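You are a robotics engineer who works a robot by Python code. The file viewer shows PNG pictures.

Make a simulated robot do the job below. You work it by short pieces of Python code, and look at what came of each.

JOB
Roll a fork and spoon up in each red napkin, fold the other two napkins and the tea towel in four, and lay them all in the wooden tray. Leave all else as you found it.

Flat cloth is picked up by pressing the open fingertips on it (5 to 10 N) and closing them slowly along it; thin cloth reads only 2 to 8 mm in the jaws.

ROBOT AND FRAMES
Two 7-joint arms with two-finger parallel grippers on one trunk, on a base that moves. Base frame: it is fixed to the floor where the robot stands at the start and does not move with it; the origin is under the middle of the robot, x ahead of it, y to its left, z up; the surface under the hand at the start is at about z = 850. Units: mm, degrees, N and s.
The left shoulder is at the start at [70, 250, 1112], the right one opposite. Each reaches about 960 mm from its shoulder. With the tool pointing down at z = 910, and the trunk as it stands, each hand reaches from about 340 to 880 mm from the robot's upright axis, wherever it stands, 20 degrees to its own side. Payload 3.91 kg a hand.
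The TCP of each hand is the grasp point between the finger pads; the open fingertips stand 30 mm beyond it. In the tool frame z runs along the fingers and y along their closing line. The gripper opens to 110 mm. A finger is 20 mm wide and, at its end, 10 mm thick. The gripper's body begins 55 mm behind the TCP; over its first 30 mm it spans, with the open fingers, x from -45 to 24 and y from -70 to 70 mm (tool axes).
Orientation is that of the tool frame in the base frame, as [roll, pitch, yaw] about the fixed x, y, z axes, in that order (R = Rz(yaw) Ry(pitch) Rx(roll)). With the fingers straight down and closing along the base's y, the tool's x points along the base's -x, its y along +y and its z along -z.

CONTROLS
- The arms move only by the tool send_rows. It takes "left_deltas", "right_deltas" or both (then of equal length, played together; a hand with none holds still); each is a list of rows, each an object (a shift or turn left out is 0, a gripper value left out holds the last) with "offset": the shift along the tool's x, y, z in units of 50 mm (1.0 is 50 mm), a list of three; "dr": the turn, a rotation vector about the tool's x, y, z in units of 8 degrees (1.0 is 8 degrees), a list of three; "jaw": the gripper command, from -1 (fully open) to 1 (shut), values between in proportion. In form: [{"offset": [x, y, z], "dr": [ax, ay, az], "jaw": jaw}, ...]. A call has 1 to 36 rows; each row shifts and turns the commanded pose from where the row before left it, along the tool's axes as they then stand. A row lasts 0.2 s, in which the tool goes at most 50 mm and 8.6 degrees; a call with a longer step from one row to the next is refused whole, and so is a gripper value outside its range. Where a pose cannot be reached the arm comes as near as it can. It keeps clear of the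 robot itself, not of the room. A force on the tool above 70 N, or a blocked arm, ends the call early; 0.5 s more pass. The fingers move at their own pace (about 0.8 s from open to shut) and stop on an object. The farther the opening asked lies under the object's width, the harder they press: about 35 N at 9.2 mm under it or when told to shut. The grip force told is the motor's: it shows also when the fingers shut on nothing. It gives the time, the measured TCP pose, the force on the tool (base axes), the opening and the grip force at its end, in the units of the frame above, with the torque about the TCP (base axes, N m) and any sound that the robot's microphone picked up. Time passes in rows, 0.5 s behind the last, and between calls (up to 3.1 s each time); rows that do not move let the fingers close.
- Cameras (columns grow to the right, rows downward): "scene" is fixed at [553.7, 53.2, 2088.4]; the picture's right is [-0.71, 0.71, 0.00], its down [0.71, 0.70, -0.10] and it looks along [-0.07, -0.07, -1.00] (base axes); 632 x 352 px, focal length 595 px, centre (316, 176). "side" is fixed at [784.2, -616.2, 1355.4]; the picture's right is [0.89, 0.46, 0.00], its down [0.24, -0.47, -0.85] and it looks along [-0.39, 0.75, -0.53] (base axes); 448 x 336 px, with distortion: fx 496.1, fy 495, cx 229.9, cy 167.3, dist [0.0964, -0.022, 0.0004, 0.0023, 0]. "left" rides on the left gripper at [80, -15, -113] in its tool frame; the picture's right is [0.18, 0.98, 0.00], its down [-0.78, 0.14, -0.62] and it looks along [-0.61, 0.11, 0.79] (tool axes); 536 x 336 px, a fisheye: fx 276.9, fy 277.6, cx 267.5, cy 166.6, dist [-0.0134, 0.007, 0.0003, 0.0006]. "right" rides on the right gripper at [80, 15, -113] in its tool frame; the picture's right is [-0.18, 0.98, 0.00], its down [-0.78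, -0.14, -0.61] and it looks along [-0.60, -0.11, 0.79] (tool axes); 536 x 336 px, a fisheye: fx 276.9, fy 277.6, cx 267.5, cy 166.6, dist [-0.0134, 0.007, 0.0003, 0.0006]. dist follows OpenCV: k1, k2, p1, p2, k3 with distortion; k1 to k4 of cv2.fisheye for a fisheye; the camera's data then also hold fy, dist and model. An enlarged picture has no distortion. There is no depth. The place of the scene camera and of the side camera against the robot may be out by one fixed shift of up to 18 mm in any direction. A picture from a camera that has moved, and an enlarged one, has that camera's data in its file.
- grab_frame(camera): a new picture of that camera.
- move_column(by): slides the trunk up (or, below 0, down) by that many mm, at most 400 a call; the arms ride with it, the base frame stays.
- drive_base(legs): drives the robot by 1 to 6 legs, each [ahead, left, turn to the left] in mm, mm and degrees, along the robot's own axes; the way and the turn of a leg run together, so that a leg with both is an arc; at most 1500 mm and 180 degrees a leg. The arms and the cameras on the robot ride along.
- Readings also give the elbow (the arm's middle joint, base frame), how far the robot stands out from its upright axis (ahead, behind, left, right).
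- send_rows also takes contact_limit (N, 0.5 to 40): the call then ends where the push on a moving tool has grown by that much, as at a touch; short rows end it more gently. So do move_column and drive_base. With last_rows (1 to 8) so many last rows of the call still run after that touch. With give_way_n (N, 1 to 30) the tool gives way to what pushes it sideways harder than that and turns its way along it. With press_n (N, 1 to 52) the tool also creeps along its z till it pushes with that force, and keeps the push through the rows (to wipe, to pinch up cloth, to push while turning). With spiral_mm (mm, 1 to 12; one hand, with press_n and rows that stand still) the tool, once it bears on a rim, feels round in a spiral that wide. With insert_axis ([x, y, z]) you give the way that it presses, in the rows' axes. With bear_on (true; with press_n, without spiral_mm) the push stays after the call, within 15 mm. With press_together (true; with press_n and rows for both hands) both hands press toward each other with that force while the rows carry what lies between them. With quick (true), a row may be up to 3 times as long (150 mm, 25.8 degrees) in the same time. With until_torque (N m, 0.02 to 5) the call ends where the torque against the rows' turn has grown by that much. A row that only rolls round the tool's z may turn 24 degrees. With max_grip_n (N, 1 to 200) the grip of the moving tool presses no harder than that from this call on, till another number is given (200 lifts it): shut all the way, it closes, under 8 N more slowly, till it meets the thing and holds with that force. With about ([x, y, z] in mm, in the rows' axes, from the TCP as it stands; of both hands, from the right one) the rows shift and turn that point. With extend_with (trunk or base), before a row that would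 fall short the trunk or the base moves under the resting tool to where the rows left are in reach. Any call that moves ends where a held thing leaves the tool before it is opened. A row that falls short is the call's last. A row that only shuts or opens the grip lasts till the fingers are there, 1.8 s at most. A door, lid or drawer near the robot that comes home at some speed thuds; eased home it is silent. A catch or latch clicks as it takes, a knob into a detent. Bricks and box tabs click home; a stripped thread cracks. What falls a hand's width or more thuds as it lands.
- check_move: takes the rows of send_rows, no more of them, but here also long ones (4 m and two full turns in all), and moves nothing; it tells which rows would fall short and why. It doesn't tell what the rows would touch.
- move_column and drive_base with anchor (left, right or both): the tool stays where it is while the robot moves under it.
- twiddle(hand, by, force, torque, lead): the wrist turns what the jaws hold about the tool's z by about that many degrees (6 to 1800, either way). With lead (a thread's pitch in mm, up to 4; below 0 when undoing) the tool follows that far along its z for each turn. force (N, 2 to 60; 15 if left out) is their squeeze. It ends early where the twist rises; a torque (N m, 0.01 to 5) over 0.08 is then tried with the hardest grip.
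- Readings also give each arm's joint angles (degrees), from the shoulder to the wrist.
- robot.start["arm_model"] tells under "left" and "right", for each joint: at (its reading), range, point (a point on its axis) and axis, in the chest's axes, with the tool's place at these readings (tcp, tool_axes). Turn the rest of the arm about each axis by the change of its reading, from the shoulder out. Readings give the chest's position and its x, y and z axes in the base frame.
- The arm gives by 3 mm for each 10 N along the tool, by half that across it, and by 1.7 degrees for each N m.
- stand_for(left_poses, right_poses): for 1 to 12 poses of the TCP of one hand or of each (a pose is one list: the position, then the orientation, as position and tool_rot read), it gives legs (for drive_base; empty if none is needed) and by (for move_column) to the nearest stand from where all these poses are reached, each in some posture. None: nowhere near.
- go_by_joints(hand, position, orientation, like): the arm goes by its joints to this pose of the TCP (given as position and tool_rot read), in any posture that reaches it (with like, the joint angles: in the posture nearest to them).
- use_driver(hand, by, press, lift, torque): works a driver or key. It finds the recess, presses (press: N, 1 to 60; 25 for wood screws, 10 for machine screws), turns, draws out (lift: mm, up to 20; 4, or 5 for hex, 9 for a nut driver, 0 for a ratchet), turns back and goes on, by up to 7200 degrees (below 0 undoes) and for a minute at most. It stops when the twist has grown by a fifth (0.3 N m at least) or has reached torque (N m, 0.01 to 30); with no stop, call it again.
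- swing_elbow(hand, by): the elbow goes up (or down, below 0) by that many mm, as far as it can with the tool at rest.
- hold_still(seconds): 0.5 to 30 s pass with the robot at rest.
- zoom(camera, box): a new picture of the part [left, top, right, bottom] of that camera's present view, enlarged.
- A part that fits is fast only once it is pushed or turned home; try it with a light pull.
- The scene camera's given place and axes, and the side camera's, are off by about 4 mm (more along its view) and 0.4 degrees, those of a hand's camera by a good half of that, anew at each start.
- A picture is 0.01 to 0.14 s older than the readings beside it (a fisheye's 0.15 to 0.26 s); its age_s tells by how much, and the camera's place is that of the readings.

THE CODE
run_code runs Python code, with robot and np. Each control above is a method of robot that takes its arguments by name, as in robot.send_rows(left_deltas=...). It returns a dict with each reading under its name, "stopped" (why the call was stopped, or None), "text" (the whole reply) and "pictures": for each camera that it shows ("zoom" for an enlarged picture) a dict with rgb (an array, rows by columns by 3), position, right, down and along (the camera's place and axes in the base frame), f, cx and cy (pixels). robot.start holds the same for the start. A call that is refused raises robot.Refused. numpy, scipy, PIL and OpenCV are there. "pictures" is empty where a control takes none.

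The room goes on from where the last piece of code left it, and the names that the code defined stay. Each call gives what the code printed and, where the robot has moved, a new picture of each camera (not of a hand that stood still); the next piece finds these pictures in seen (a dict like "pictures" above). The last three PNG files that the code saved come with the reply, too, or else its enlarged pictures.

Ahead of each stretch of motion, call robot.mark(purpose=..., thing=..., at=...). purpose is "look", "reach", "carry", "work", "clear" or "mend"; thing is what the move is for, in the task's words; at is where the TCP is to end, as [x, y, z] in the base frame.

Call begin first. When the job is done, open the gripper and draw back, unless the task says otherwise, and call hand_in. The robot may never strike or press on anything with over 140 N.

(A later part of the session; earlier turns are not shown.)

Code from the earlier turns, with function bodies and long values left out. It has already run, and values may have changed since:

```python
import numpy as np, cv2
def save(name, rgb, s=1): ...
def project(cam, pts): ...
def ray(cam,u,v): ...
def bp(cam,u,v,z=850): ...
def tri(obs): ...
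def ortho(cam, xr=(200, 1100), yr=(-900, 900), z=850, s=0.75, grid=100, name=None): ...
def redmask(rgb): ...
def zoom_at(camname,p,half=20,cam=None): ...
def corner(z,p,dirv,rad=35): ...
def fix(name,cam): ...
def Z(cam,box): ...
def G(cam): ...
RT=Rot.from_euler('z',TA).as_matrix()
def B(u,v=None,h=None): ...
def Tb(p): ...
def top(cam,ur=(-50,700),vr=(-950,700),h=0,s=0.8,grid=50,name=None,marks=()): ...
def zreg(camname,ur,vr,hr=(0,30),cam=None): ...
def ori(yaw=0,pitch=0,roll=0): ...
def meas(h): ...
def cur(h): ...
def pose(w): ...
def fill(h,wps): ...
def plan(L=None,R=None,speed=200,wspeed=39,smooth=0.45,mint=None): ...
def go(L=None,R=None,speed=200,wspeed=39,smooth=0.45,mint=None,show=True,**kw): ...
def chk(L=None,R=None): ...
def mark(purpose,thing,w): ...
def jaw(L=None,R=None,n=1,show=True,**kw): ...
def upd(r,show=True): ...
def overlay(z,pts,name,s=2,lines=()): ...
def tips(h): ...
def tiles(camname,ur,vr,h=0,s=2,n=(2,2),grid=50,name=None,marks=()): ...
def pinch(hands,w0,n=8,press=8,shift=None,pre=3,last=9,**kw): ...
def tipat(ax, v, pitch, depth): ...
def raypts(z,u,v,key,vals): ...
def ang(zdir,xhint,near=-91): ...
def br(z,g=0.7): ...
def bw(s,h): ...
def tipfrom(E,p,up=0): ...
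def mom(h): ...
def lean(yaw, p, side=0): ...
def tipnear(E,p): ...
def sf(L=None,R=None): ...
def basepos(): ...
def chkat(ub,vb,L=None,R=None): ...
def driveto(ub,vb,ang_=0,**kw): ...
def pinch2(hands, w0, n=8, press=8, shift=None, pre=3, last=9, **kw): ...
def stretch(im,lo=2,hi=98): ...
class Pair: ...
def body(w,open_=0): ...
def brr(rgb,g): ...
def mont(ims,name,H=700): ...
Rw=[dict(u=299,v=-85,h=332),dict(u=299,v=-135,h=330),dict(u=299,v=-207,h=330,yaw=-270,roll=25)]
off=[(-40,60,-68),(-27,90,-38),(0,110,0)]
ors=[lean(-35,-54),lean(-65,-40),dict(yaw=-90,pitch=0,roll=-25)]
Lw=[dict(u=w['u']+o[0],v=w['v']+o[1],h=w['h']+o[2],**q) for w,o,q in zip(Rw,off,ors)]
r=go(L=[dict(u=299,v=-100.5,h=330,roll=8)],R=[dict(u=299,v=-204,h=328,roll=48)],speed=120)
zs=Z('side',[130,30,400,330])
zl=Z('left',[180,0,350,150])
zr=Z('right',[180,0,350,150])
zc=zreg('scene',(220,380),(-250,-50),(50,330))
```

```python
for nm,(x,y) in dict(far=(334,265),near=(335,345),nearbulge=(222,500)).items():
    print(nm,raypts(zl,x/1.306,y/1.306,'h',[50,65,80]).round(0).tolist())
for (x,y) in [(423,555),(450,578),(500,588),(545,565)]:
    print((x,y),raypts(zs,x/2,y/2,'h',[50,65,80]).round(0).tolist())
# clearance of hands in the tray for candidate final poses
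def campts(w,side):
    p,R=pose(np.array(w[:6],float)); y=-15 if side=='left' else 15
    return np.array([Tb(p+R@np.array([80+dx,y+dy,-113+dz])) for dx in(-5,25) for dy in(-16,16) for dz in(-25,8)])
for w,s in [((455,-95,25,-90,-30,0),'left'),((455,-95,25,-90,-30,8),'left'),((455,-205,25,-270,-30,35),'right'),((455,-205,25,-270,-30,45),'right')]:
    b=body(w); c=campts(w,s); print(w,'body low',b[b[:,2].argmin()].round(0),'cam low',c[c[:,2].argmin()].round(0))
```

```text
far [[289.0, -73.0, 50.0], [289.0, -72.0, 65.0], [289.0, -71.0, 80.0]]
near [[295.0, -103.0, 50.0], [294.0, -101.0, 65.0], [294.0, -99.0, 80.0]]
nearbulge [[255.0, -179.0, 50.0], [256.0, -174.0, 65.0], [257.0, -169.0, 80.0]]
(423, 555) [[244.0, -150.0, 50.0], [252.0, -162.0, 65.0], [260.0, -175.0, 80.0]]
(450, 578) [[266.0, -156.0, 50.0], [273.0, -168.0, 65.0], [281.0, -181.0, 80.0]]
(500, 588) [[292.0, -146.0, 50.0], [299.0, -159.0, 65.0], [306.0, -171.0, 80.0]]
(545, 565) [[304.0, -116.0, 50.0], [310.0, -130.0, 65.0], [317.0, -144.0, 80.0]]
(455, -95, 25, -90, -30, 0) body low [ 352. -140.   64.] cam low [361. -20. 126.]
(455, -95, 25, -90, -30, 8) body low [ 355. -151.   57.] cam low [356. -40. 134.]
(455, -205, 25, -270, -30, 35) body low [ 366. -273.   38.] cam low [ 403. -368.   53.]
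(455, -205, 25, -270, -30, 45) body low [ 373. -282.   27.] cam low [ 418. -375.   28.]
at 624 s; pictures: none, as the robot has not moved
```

```python
def pairw(pts,vc=-157):
    L=[];R=[]
    for p in pts:
        u,h,pi,rl,rr,sp=p[:6]; ex=p[6] if len(p)>6 else {}
        c=ex.get('vc',vc); e={k:x for k,x in ex.items() if k!='vc'}
        L.append(dict(u=u,v=c+sp/2,h=h,yaw=-90,pitch=pi,roll=rl,**e)); R.append(dict(u=u,v=c-sp/2,h=h,yaw=-270,pitch=pi,roll=rr,**e))
    return L,R
P1=[(220,285,0,4,45,110),(290,250,0,4,45,110),(370,198,0,4,45,110),(440,140,-8,4,45,110),(520,160,-18,4,45,110),(572,190,-26,4,45,110)]
P2=[(585,150,-28,4,42,110),(560,110,-30,4,40,110),(510,65,-28,2,37,110),(468,28,-24,0,35,111)]
Lw,Rw=pairw(P1+P2); r=chk(L=Lw,R=Rw)
if 'every row' in r['text']:
    Lw,Rw=pairw(P1)
    mark('carry','green napkin (into the tray)',(572,-102,190,-90,-26,4))
    r=go(L=Lw,R=Rw,speed=[150,130,130,120,110,90])
    zs=G('side'); zl=G('left'); zr=G('right'); zc=zreg('scene',(380,620),(-260,-50),(0,100))
    save('b.png',zc['rgb'],1.5)
```

```text
every row is in reach
rows 23
t 629.3 stopped: None
  left tip [ 572.7 -102.6  191.3  -90.4  -26.3    4.3] w 2.2 grip 21.3 F [-1.1, -0.8, 0.7] j [ 106    1 -107   39   94  -74  -51]
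  right tip [ 572.4 -211.5  190.4 -270.   -26.    45.2] w 2.2 grip 21.5 F [-0.5, 0.2, 2.2] j [ 103   17 -111   43  -28   54   88]
at 630 s; pictures: scene, right, left, side, b.png
```

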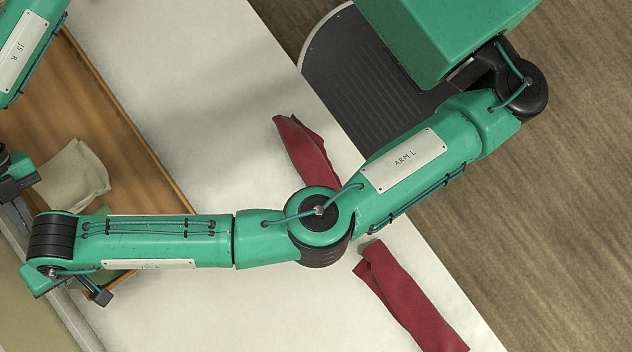

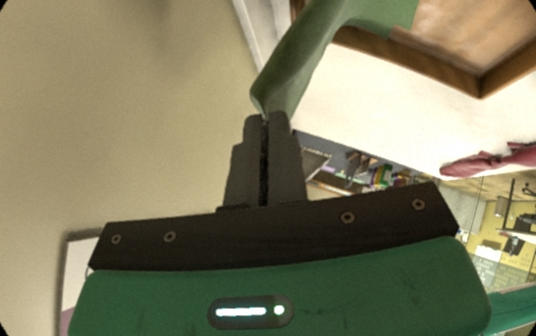

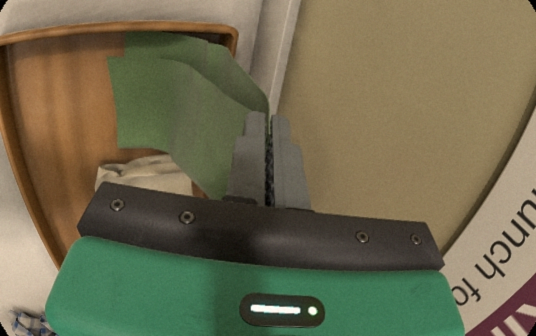

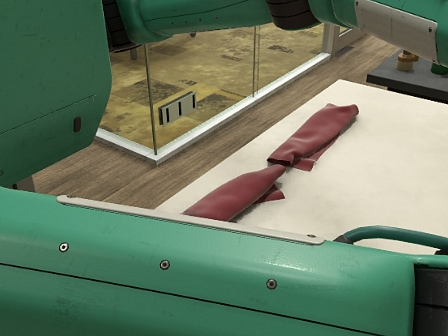

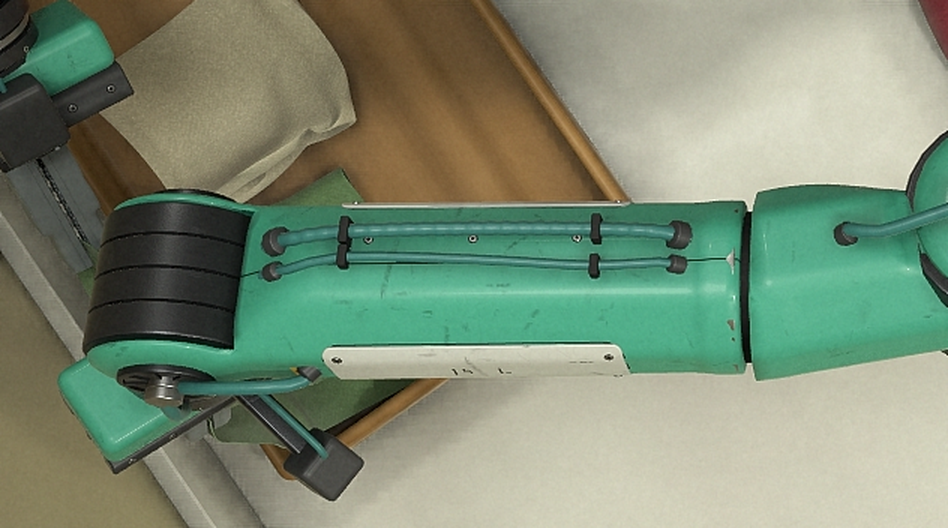

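```python
zl=Z('left',[70,10,290,220]); zr=Z('right',[240,0,450,130])
save('a.png',brr(zl['rgb'],0.7),2); save('c.png',brr(zr['rgb'],0.8),1.5)
top(zl,(400,640),(-280,-30),8,3.5,20,'b.png');
```

```text
at 630 s; pictures: a.png, c.png, b.png
```

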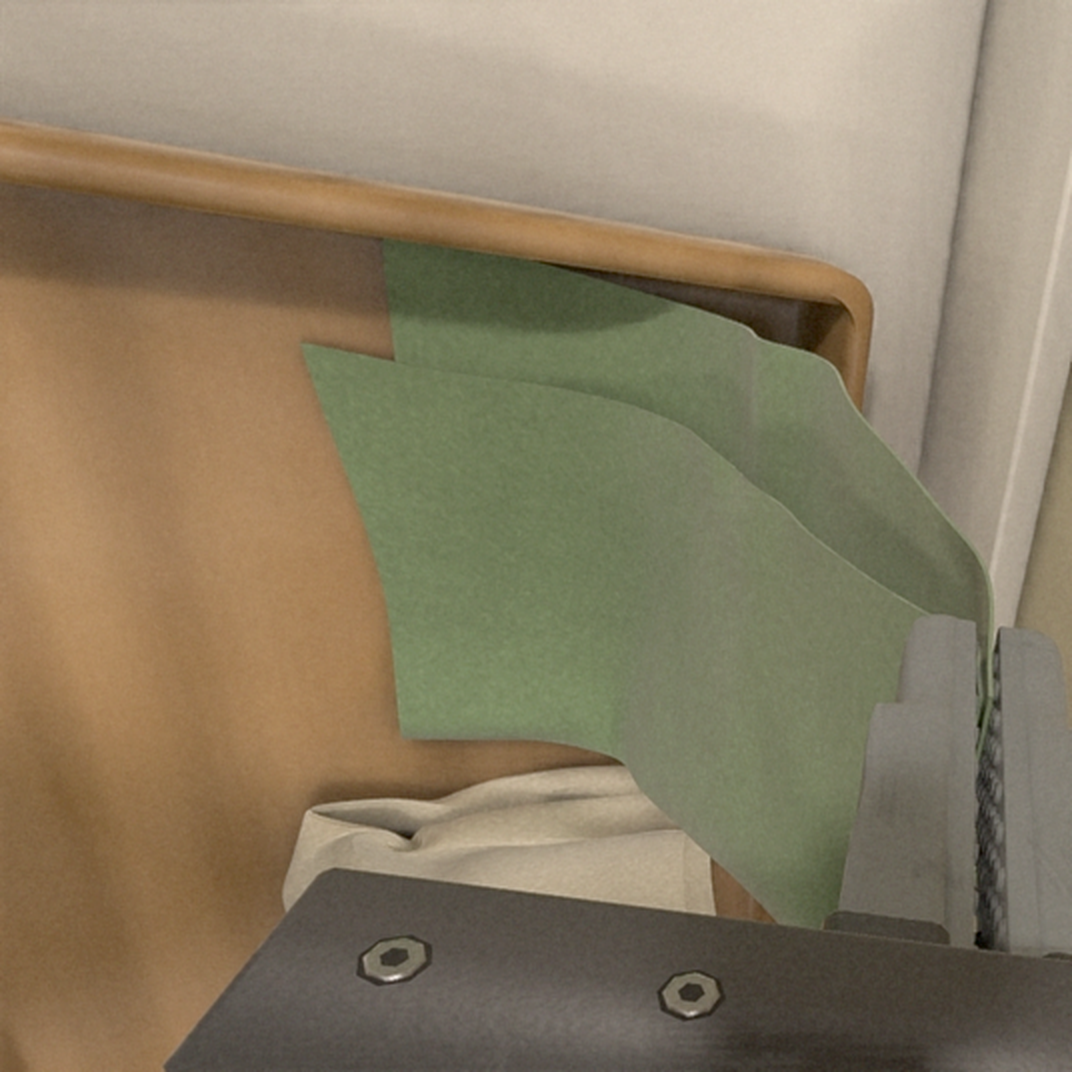

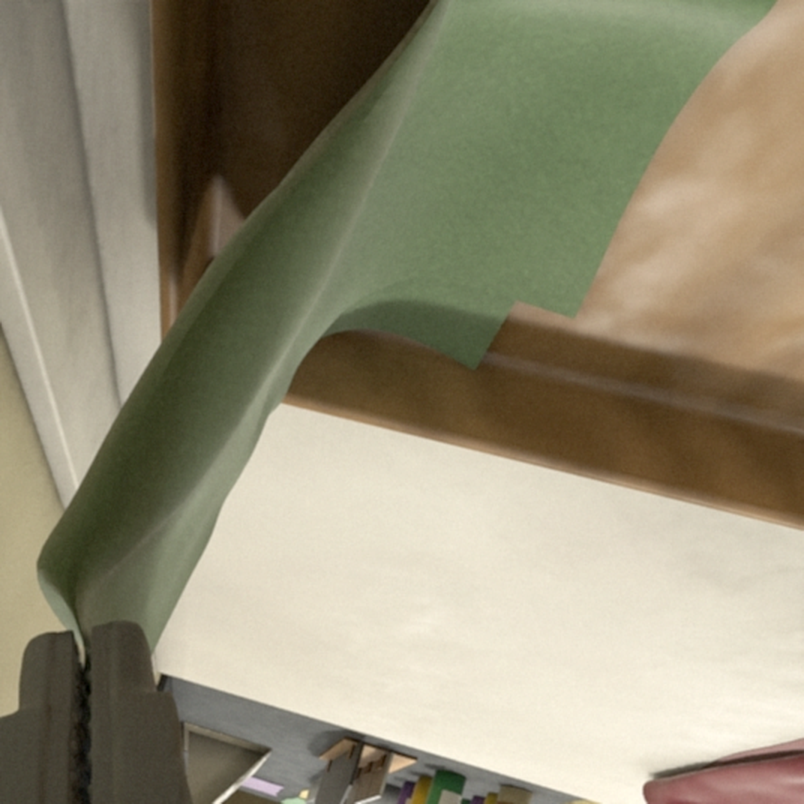

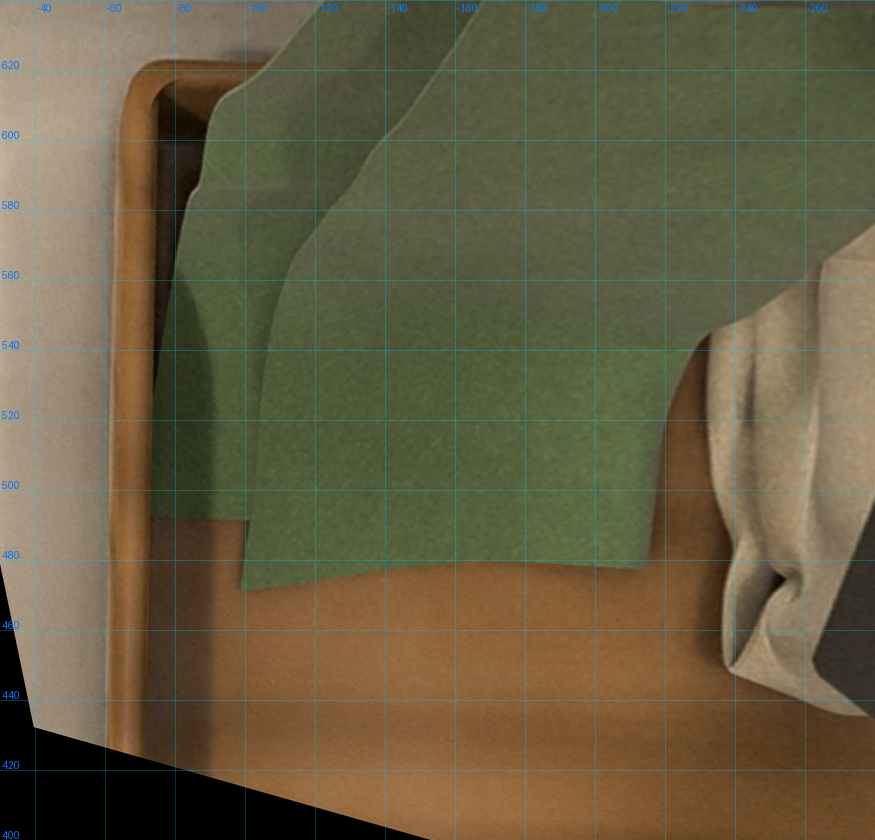

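```python
zl2=Z('left',[240,90,300,170]); zr2=Z('right',[235,85,295,165])
mont([brr(zl2['rgb'],0.55),brr(zr2['rgb'],0.5)],'a.png',800)
# ruler: points on the left pad's camera-side edge, 0..30 mm from the tip
p,R=meas('left')
for d in (0,10,20,30): print(d,(project(zl2,p+R@np.array([10,0,30-d]))*800/536).round(0),(project(zl2,p+R@np.array([0,0,30-d]))*800/536).round(0))
for nm,a,b in [('N corner',(303,344),(577,317))]:
    q,e=tri([(zl,a[0]/2,a[1]/2),(zr,b[0]/1.5,b[1]/1.5)]); print(nm,Tb(q).round(1),np.round(e,1))
print(raypts(zr,474/1.5,369/1.5,'u',[490]).round(1),raypts(zr,474/1.5,369/1.5,'h',[8,12,16]).round(1))
```

```text
[(800, 1.4925), (800, 1.4925)]
0 [394. 225.] [364. 373.]
10 [395. 307.] [363. 460.]
20 [396. 399.] [363. 556.]
30 [398. 502.] [362. 663.]
N corner [ 470.4 -100.8    0.4] [0.7 0.7]
[[490.  -53.1  -7.8]] [[493.4 -74.8   8. ]
 [494.2 -80.2  12. ]
 [495.1 -85.7  16. ]]
at 630 s; pictures: a.png
```

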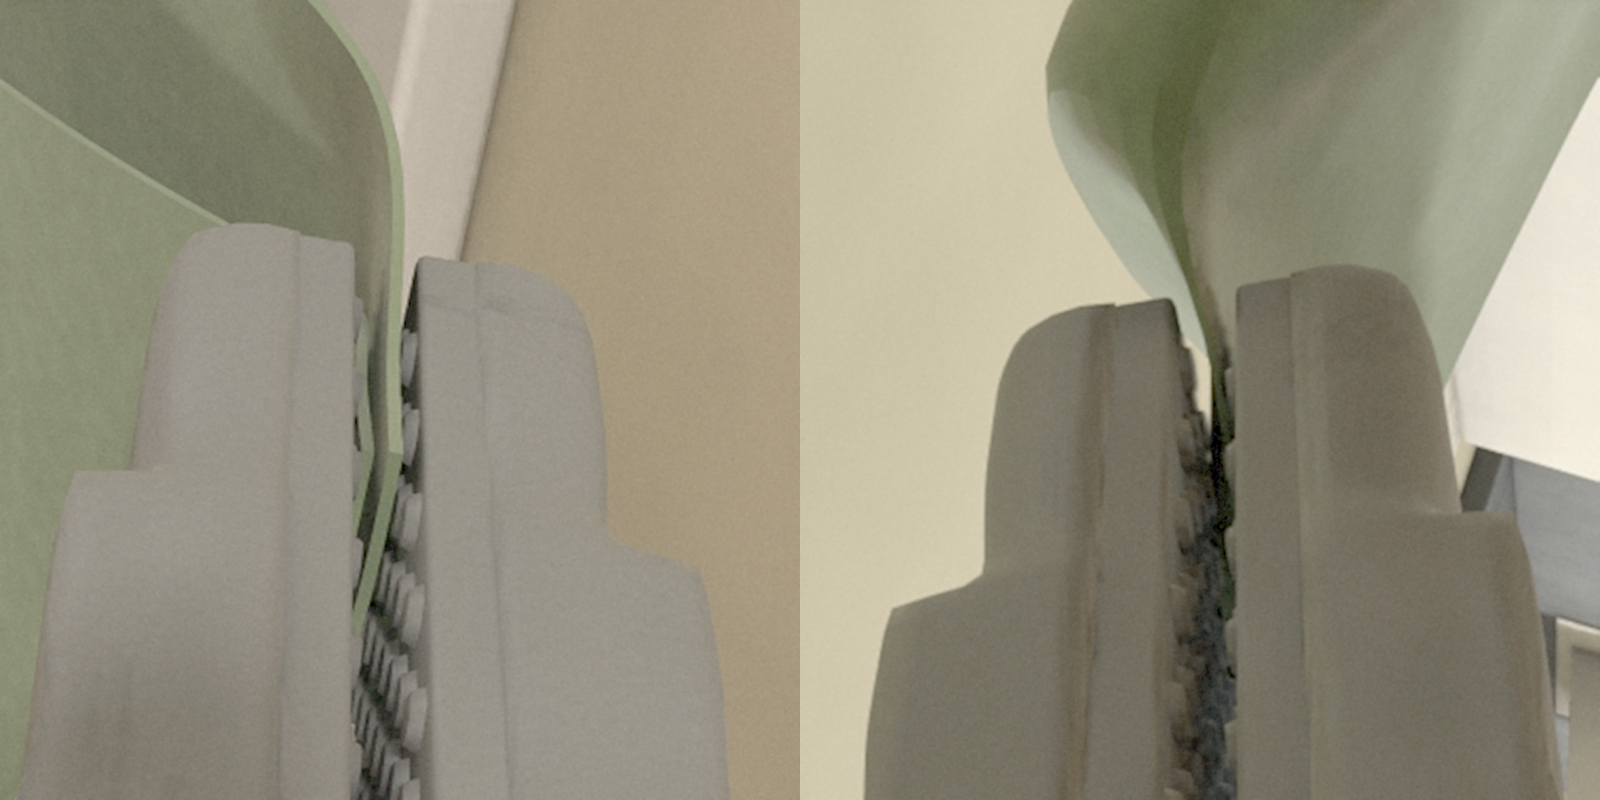

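```python
Lw,Rw=pairw([(530,250,-15,4,45,110),(450,310,0,2,48,110)],vc=-162)
mark('mend','green napkin (let the layers settle)',(450,-107,310,-90,0,2))
r=go(L=Lw,R=Rw,speed=170)
zs=G('side'); zl=Z('left',[190,0,340,150]); zr=Z('right',[180,0,350,150])
mont([brr(zl['rgb'],0.7),brr(zr['rgb'],0.6)],'c.png',700)
```

```text
rows 8
t 632.4 stopped: None
  left tip [ 450.  -106.7  311.1  -90.    -0.1    1.6] w 2.2 grip 21.1 F [-0.6, -1.8, -0.2] j [ 115   -2  -98   31  109 -107  -57]
  right tip [ 449.8 -216.8  309.7 -270.2   -0.1   48.2] w 2.2 grip 21.6 F [-0.7, 1.1, 2.2] j [ 117   23 -114   55  -19   72  113]
[(700, 1.306), (700, 1.306)]
at 633 s; pictures: scene, right, left, side, c.png
```

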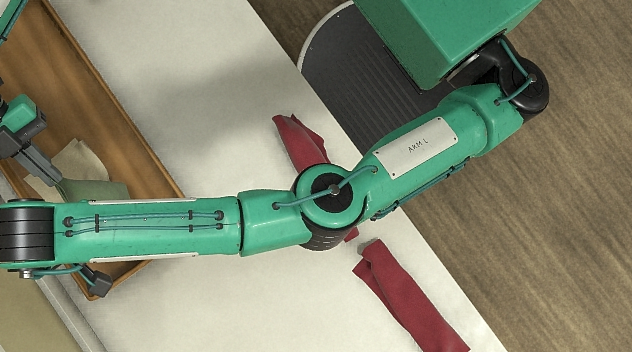

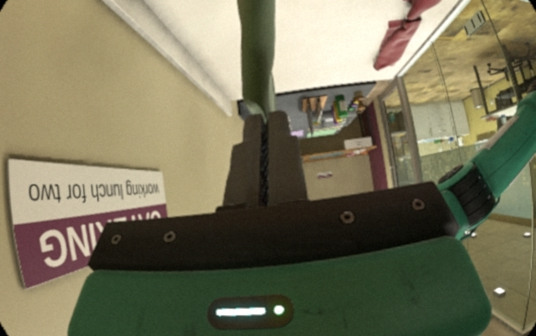

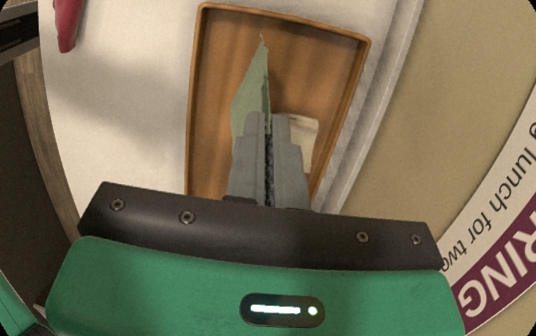

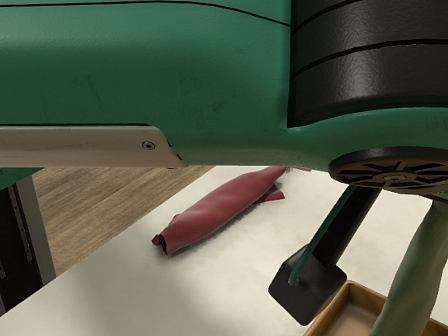

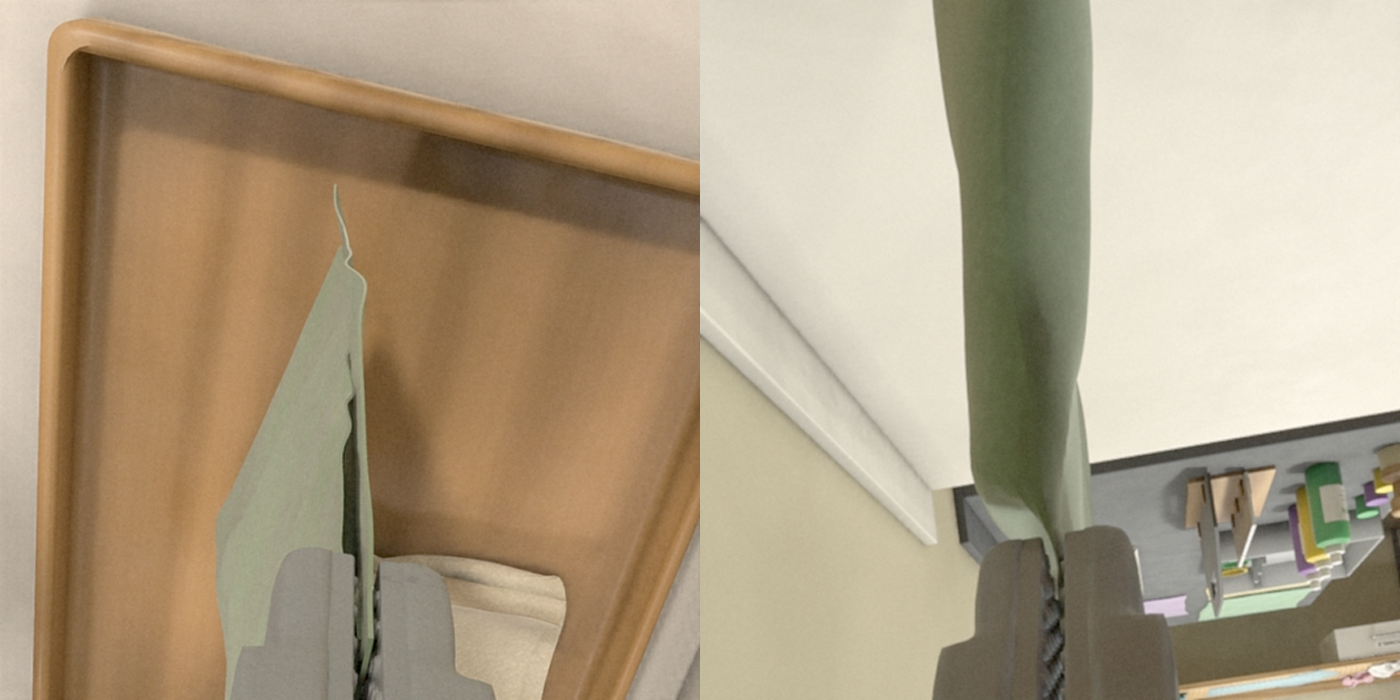

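```python
for nm,(x,y) in dict(far=(335,184),near=(345,245),bulge=(217,520)).items():
    print(nm,raypts(zl,x/1.306,y/1.306,'h',[55]).round(0).tolist())
def shake(vecs,hands=('left','right'),tail=2,**kw):
    a={}
    for h in hands:
        p,R=meas(h); a[h+'_deltas']=[{'offset':(R.T@(RT@np.array(v,float))/50).tolist()} for v in vecs]+[{'offset':[0,0,0]}]*tail
    return upd(robot.send_rows(**a,**kw))
r=shake([(-22,0,8),(44,0,-16),(-44,0,16),(44,0,-16),(-22,0,8)],tail=1)
zs=G('side'); zl=Z('left',[190,0,340,150]); zr=Z('right',[180,0,350,150])
mont([brr(zl['rgb'],0.7),brr(zr['rgb'],0.6)],'c.png',700)
```

```text
far [[439.0, -88.0, 55.0]]
near [[446.0, -106.0, 55.0]]
bulge [[413.0, -213.0, 55.0]]
t 636.3 stopped: None
  left tip [ 451.3 -106.7  309.7  -90.    -0.     1.6] w 2.2 grip 21.4 F [-0.9, -2.1, -0.5] j [ 115   -2 -100   30  110 -107  -57]
  right tip [ 450.3 -217.6  308.1 -270.2   -0.    48.2] w 2.2 grip 21.4 F [-0.7, 1.4, 2.6] j [ 117   23 -113   56  -20   72  114]
[(700, 1.306), (700, 1.306)]
at 638 s; pictures: scene, side, c.png
```

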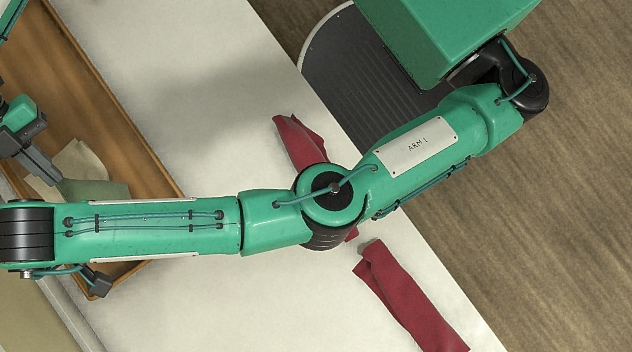

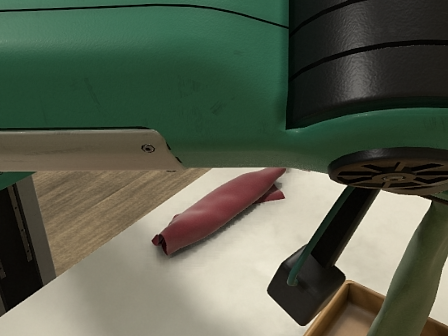

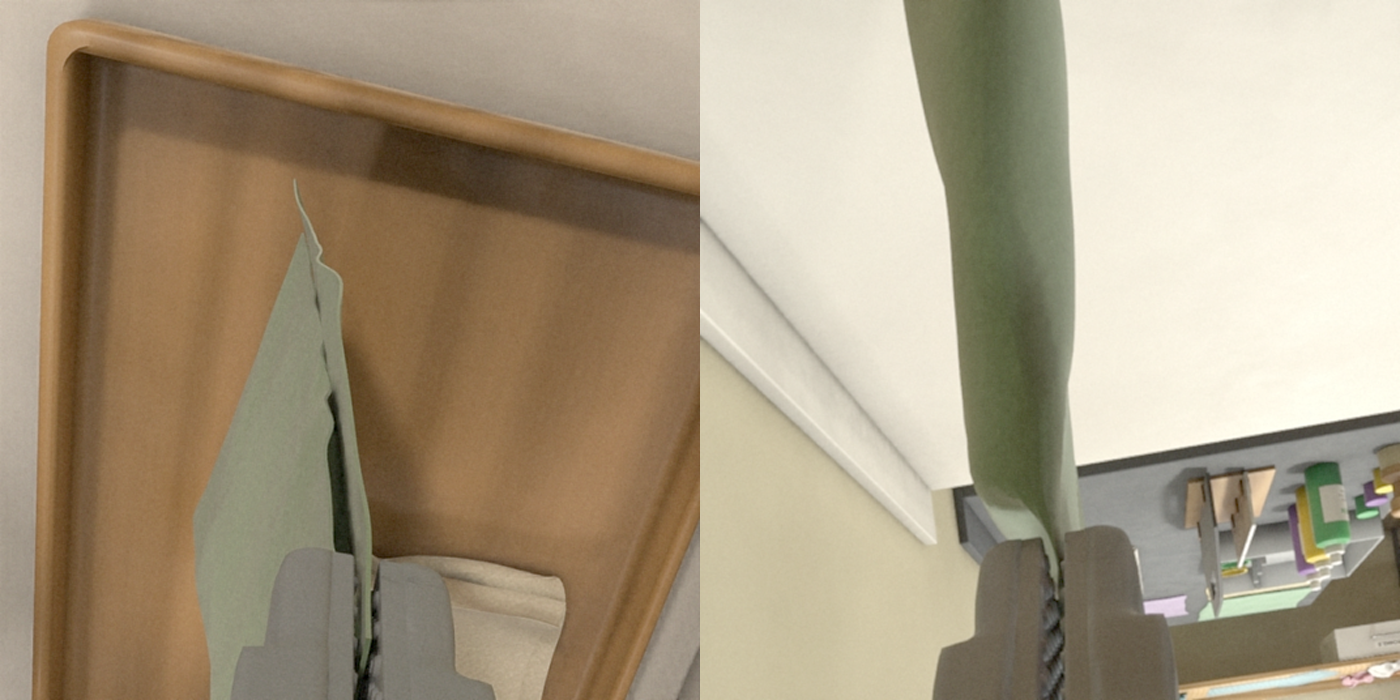

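```python
Lw,Rw=pairw([(392,275,0,2,47,110),(430,252,-2,2,46,110),(490,215,-14,2,45,110),(548,172,-24,2,44,110)],vc=-163)
mark('carry','green napkin (into the tray)',(548,-108,172,-90,-24,2))
r=go(L=Lw,R=Rw,speed=[110,100,100,90])
zl=Z('left',[70,10,290,220]); zr=Z('right',[240,0,450,130])
save('a.png',brr(zl['rgb'],0.7),1.5); save('c.png',brr(zr['rgb'],0.8),1.5)
top(zl,(400,640),(-280,-30),4,3.5,20,'b.png');
```

```text
rows 15
t 642.9 stopped: None
  left tip [ 546.6 -107.2  173.2  -90.1  -23.8    2.2] w 2.2 grip 21.2 F [-0.8, -1.7, 0.9] j [ 107    5 -107   48   94  -74  -46]
  right tip [ 548.4 -217.4  173.6 -269.7  -24.    43.9] w 2.2 grip 20.8 F [-0.4, 0.7, 2.2] j [ 105   20 -113   52  -30   50   92]
at 643 s; pictures: scene, right, left, side, a.png, c.png, b.png
```

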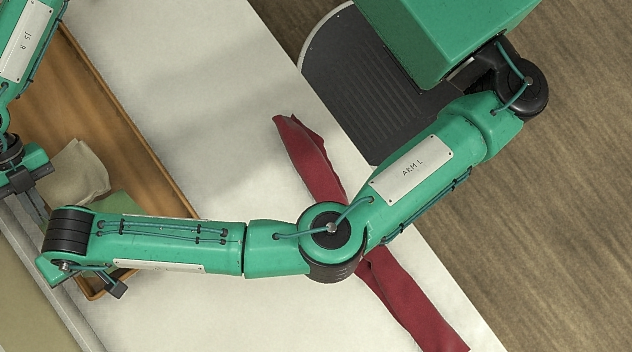

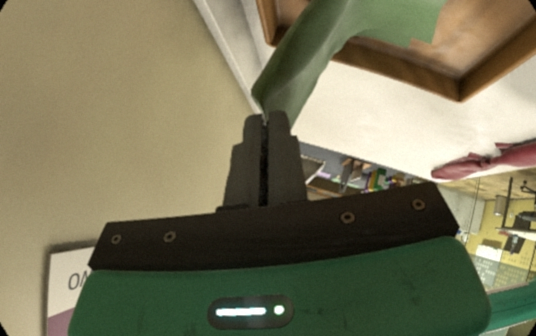

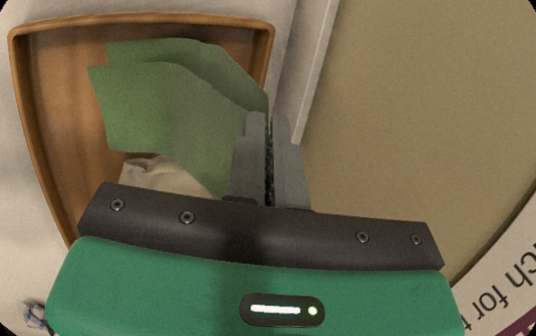

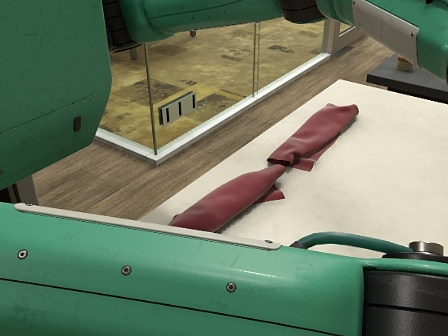

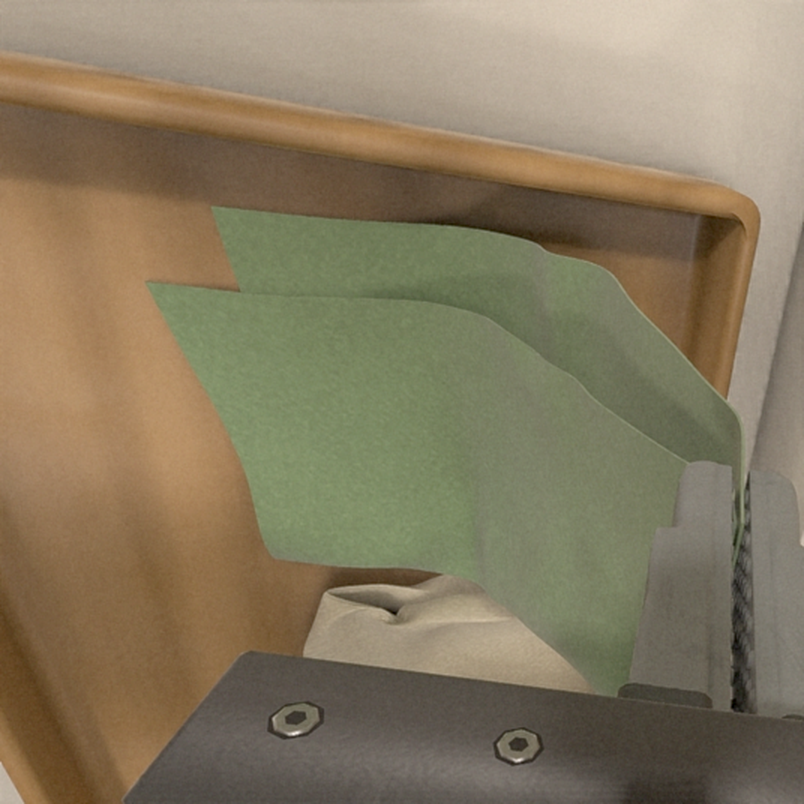

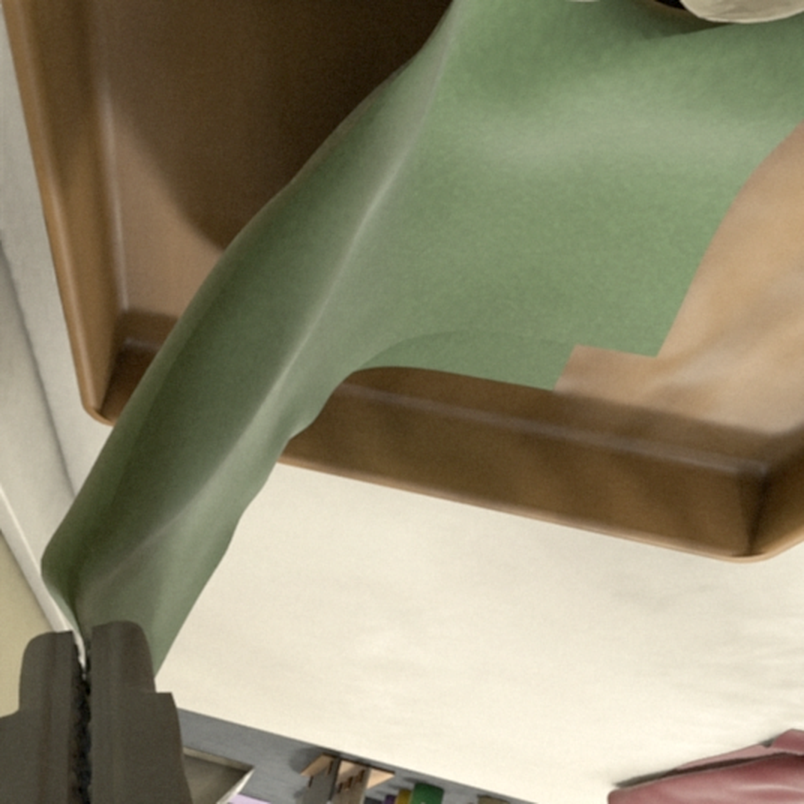

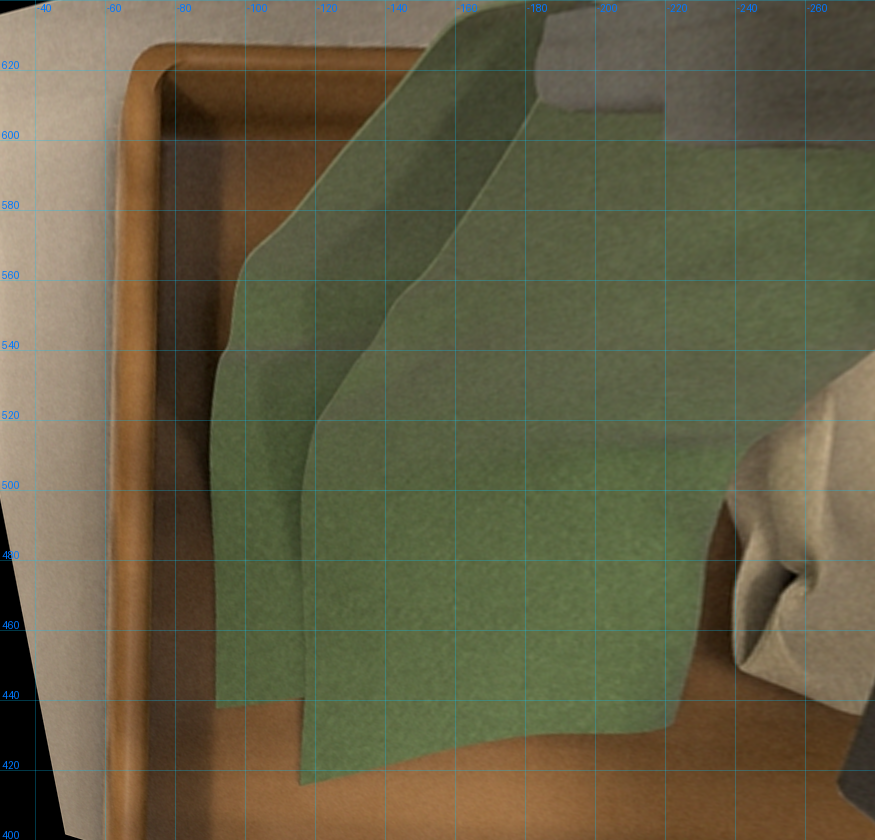

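```python
Lw,Rw=pairw([(578,170,-26,2,44,110),(588,135,-28,2,42,110),(565,105,-30,2,40,110),(522,68,-28,1,38,110),(495,45,-26,0,36,110.5)],vc=-161)
mark('work','green napkin (second fold, in the tray)',(474,-106,26,-90,-24,0))
r=go(L=Lw,R=Rw,speed=[80,80,90,90,70])
zl=Z('left',[60,10,330,240]); zr=Z('right',[220,0,450,200])
save('a.png',brr(zl['rgb'],0.7),1.5); save('c.png',brr(zr['rgb'],0.8),1.5)
top(zl,(400,640),(-280,-30),4,3.5,20,'b.png');
```

```text
rows 15
t 646.4 stopped: None
  left tip [ 495.  -105.5   44.   -89.9  -26.4    0. ] w 2.2 grip 21.0 F [-1.1, -1.7, 1.4] j [ 103   13 -114   71   85  -60  -27]
  right tip [ 495.3 -215.8   44.7 -270.3  -26.1   36.1] w 2.2 grip 20.6 F [0.0, 1.5, 1.8] j [ 105   24 -126   73  -37   28  100]
at 647 s; pictures: scene, right, left, side, a.png, c.png, b.png
```

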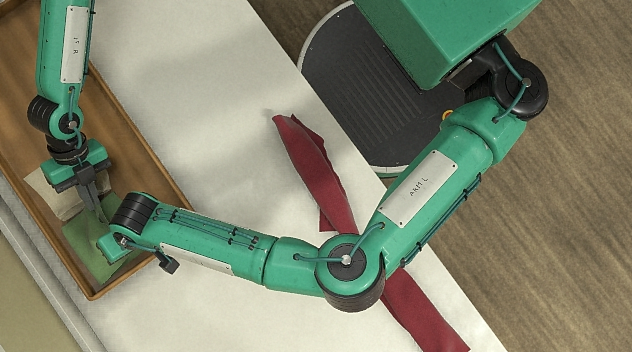

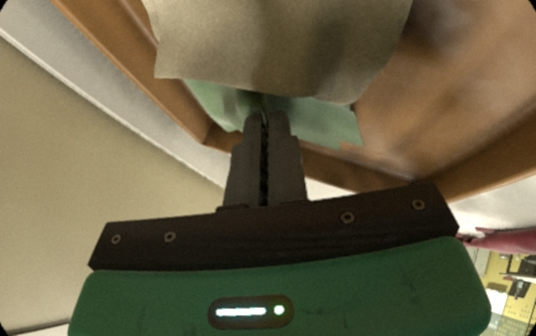

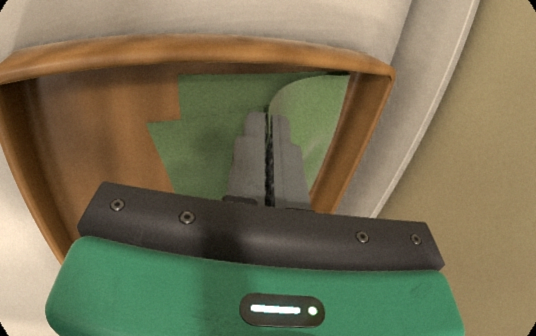

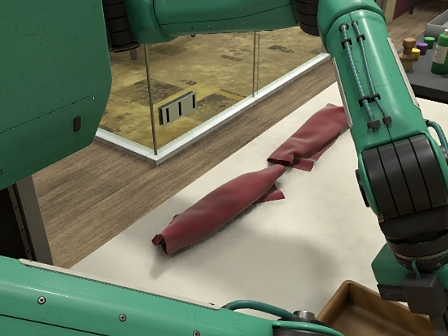

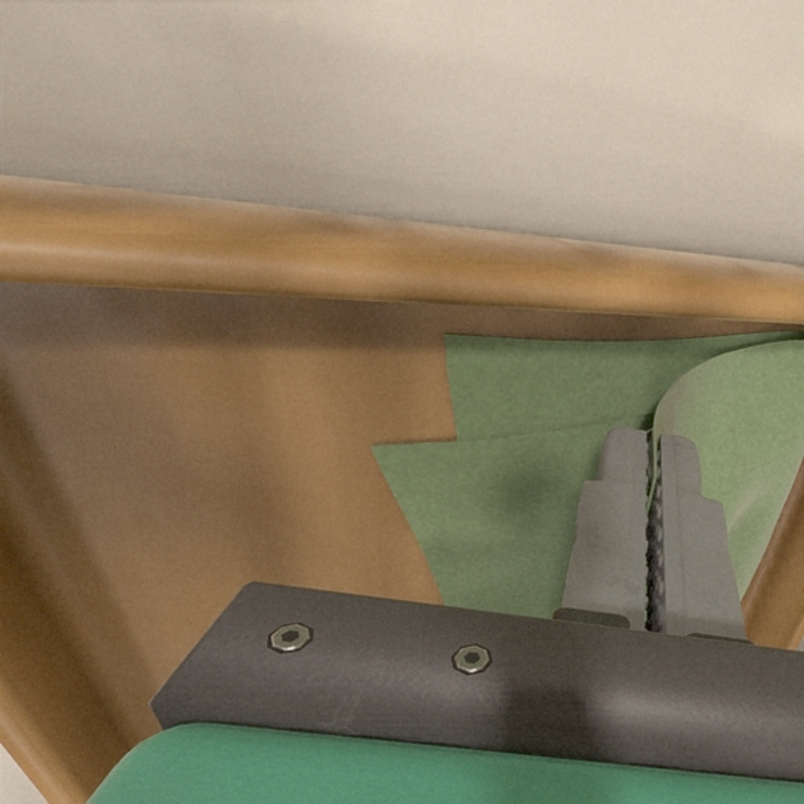

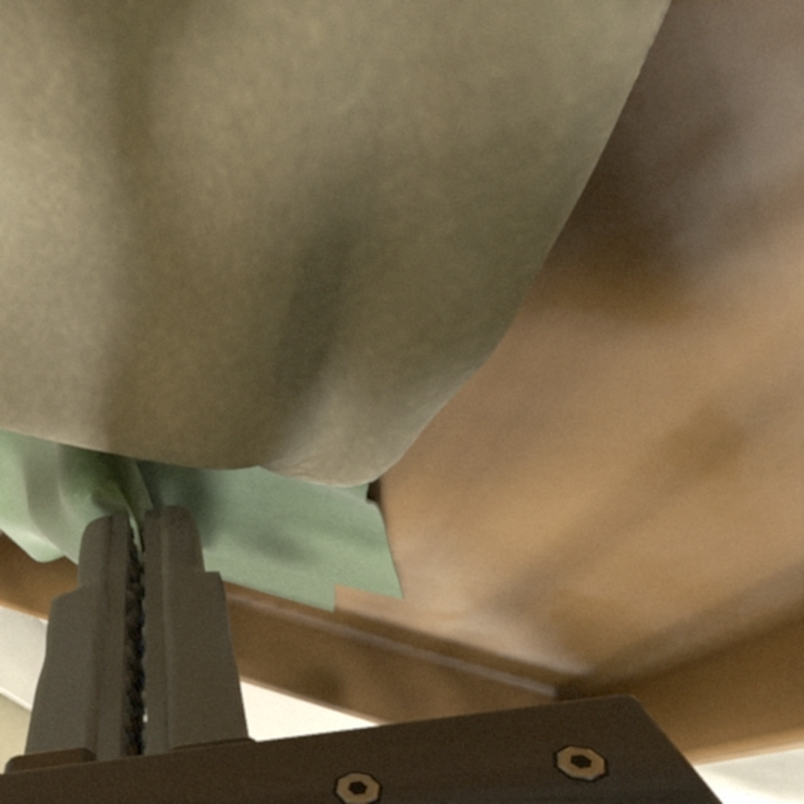

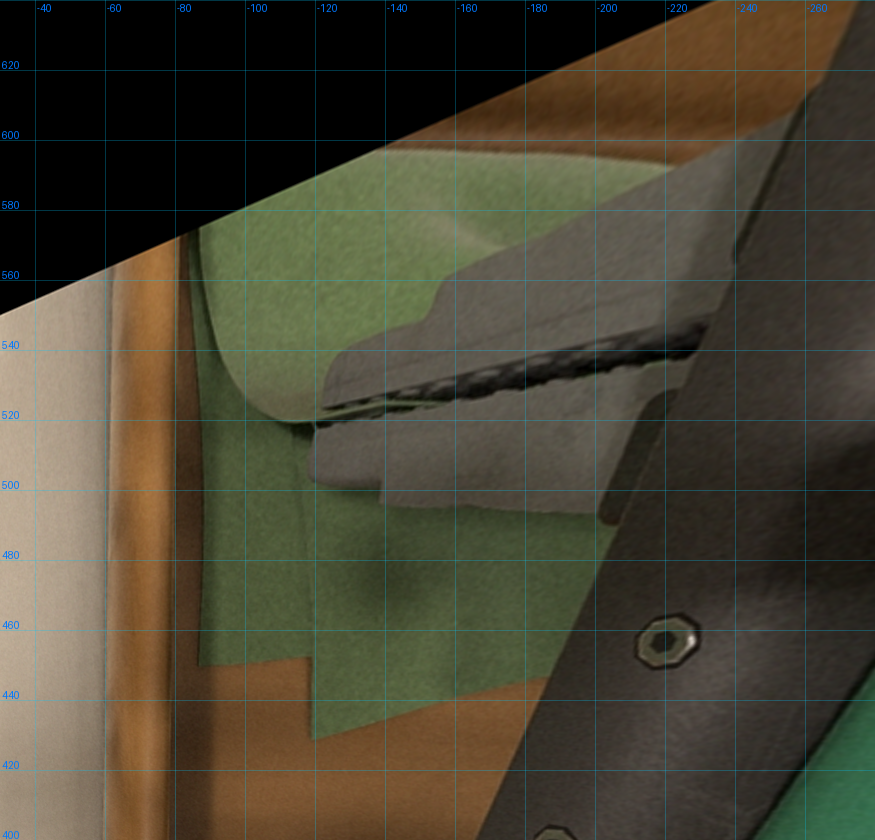

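```python
Lw=[dict(u=474,v=-108,h=27,pitch=-28),dict(u=463,v=-108,h=19,pitch=-30)]
Rw=[dict(u=477,v=-218,h=33,pitch=-24,roll=35),dict(u=468,v=-218,h=28,pitch=-24,roll=33)]
r=go(L=Lw,R=Rw,speed=50,smooth=0.3)
mark('clear','green napkin',(420,-108,110,-90,-15,0))
r=jaw(L=13,R=13,n=2,show=False)
Lw=[dict(u=440,h=19,pitch=-28),dict(u=428,h=36,pitch=-24),dict(u=415,v=-90,h=130,pitch=-10,roll=-8)]
Rw=[dict(u=448,v=-220,h=29,pitch=-22,roll=30),dict(u=436,v=-223,h=46,pitch=-18,roll=27),dict(u=415,v=-250,h=140,pitch=-8,roll=15)]
r=go(L=Lw,R=Rw,speed=[45,70,170],smooth=0.3)
zl=Z('left',[200,0,450,200]); zr=Z('right',[100,0,330,200])
save('a.png',brr(zl['rgb'],0.7),1.5); save('c.png',brr(zr['rgb'],0.8),1.5)
zc=zreg('scene',(400,620),(-380,-60),(0,30)); save('b.png',zc['rgb'],2)
```

```text
rows 6
t 648.2 stopped: None
  left tip [ 463.1 -108.    19.9  -90.   -29.3   -0.1] w 2.2 grip 21.2 F [-0.8, -2.0, 1.8] j [ 104   15 -118   81   78  -57  -16]
  right tip [ 467.9 -218.1   28.2 -270.1  -23.9   33. ] w 2.2 grip 21.7 F [-0.1, 1.5, 1.5] j [ 109   23 -132   79  -38   25  106]
rows 9
t 656.6 stopped: None
  left tip [415.6 -89.9 130.2 -90.1 -10.   -8.1] w 13.4 grip 0.1 F [-0.8, 0.4, 0.6] j [ 108   22 -106   78  105  -73  -37]
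  right tip [ 414.7 -250.1  139.7 -270.3   -7.9   15. ] w 13.4 grip 0.1 F [-1.0, -0.1, 0.8] j [ 120   22 -126   79  -51   59  130]
at 657 s; pictures: scene, right, left, side, a.png, c.png, b.png
```

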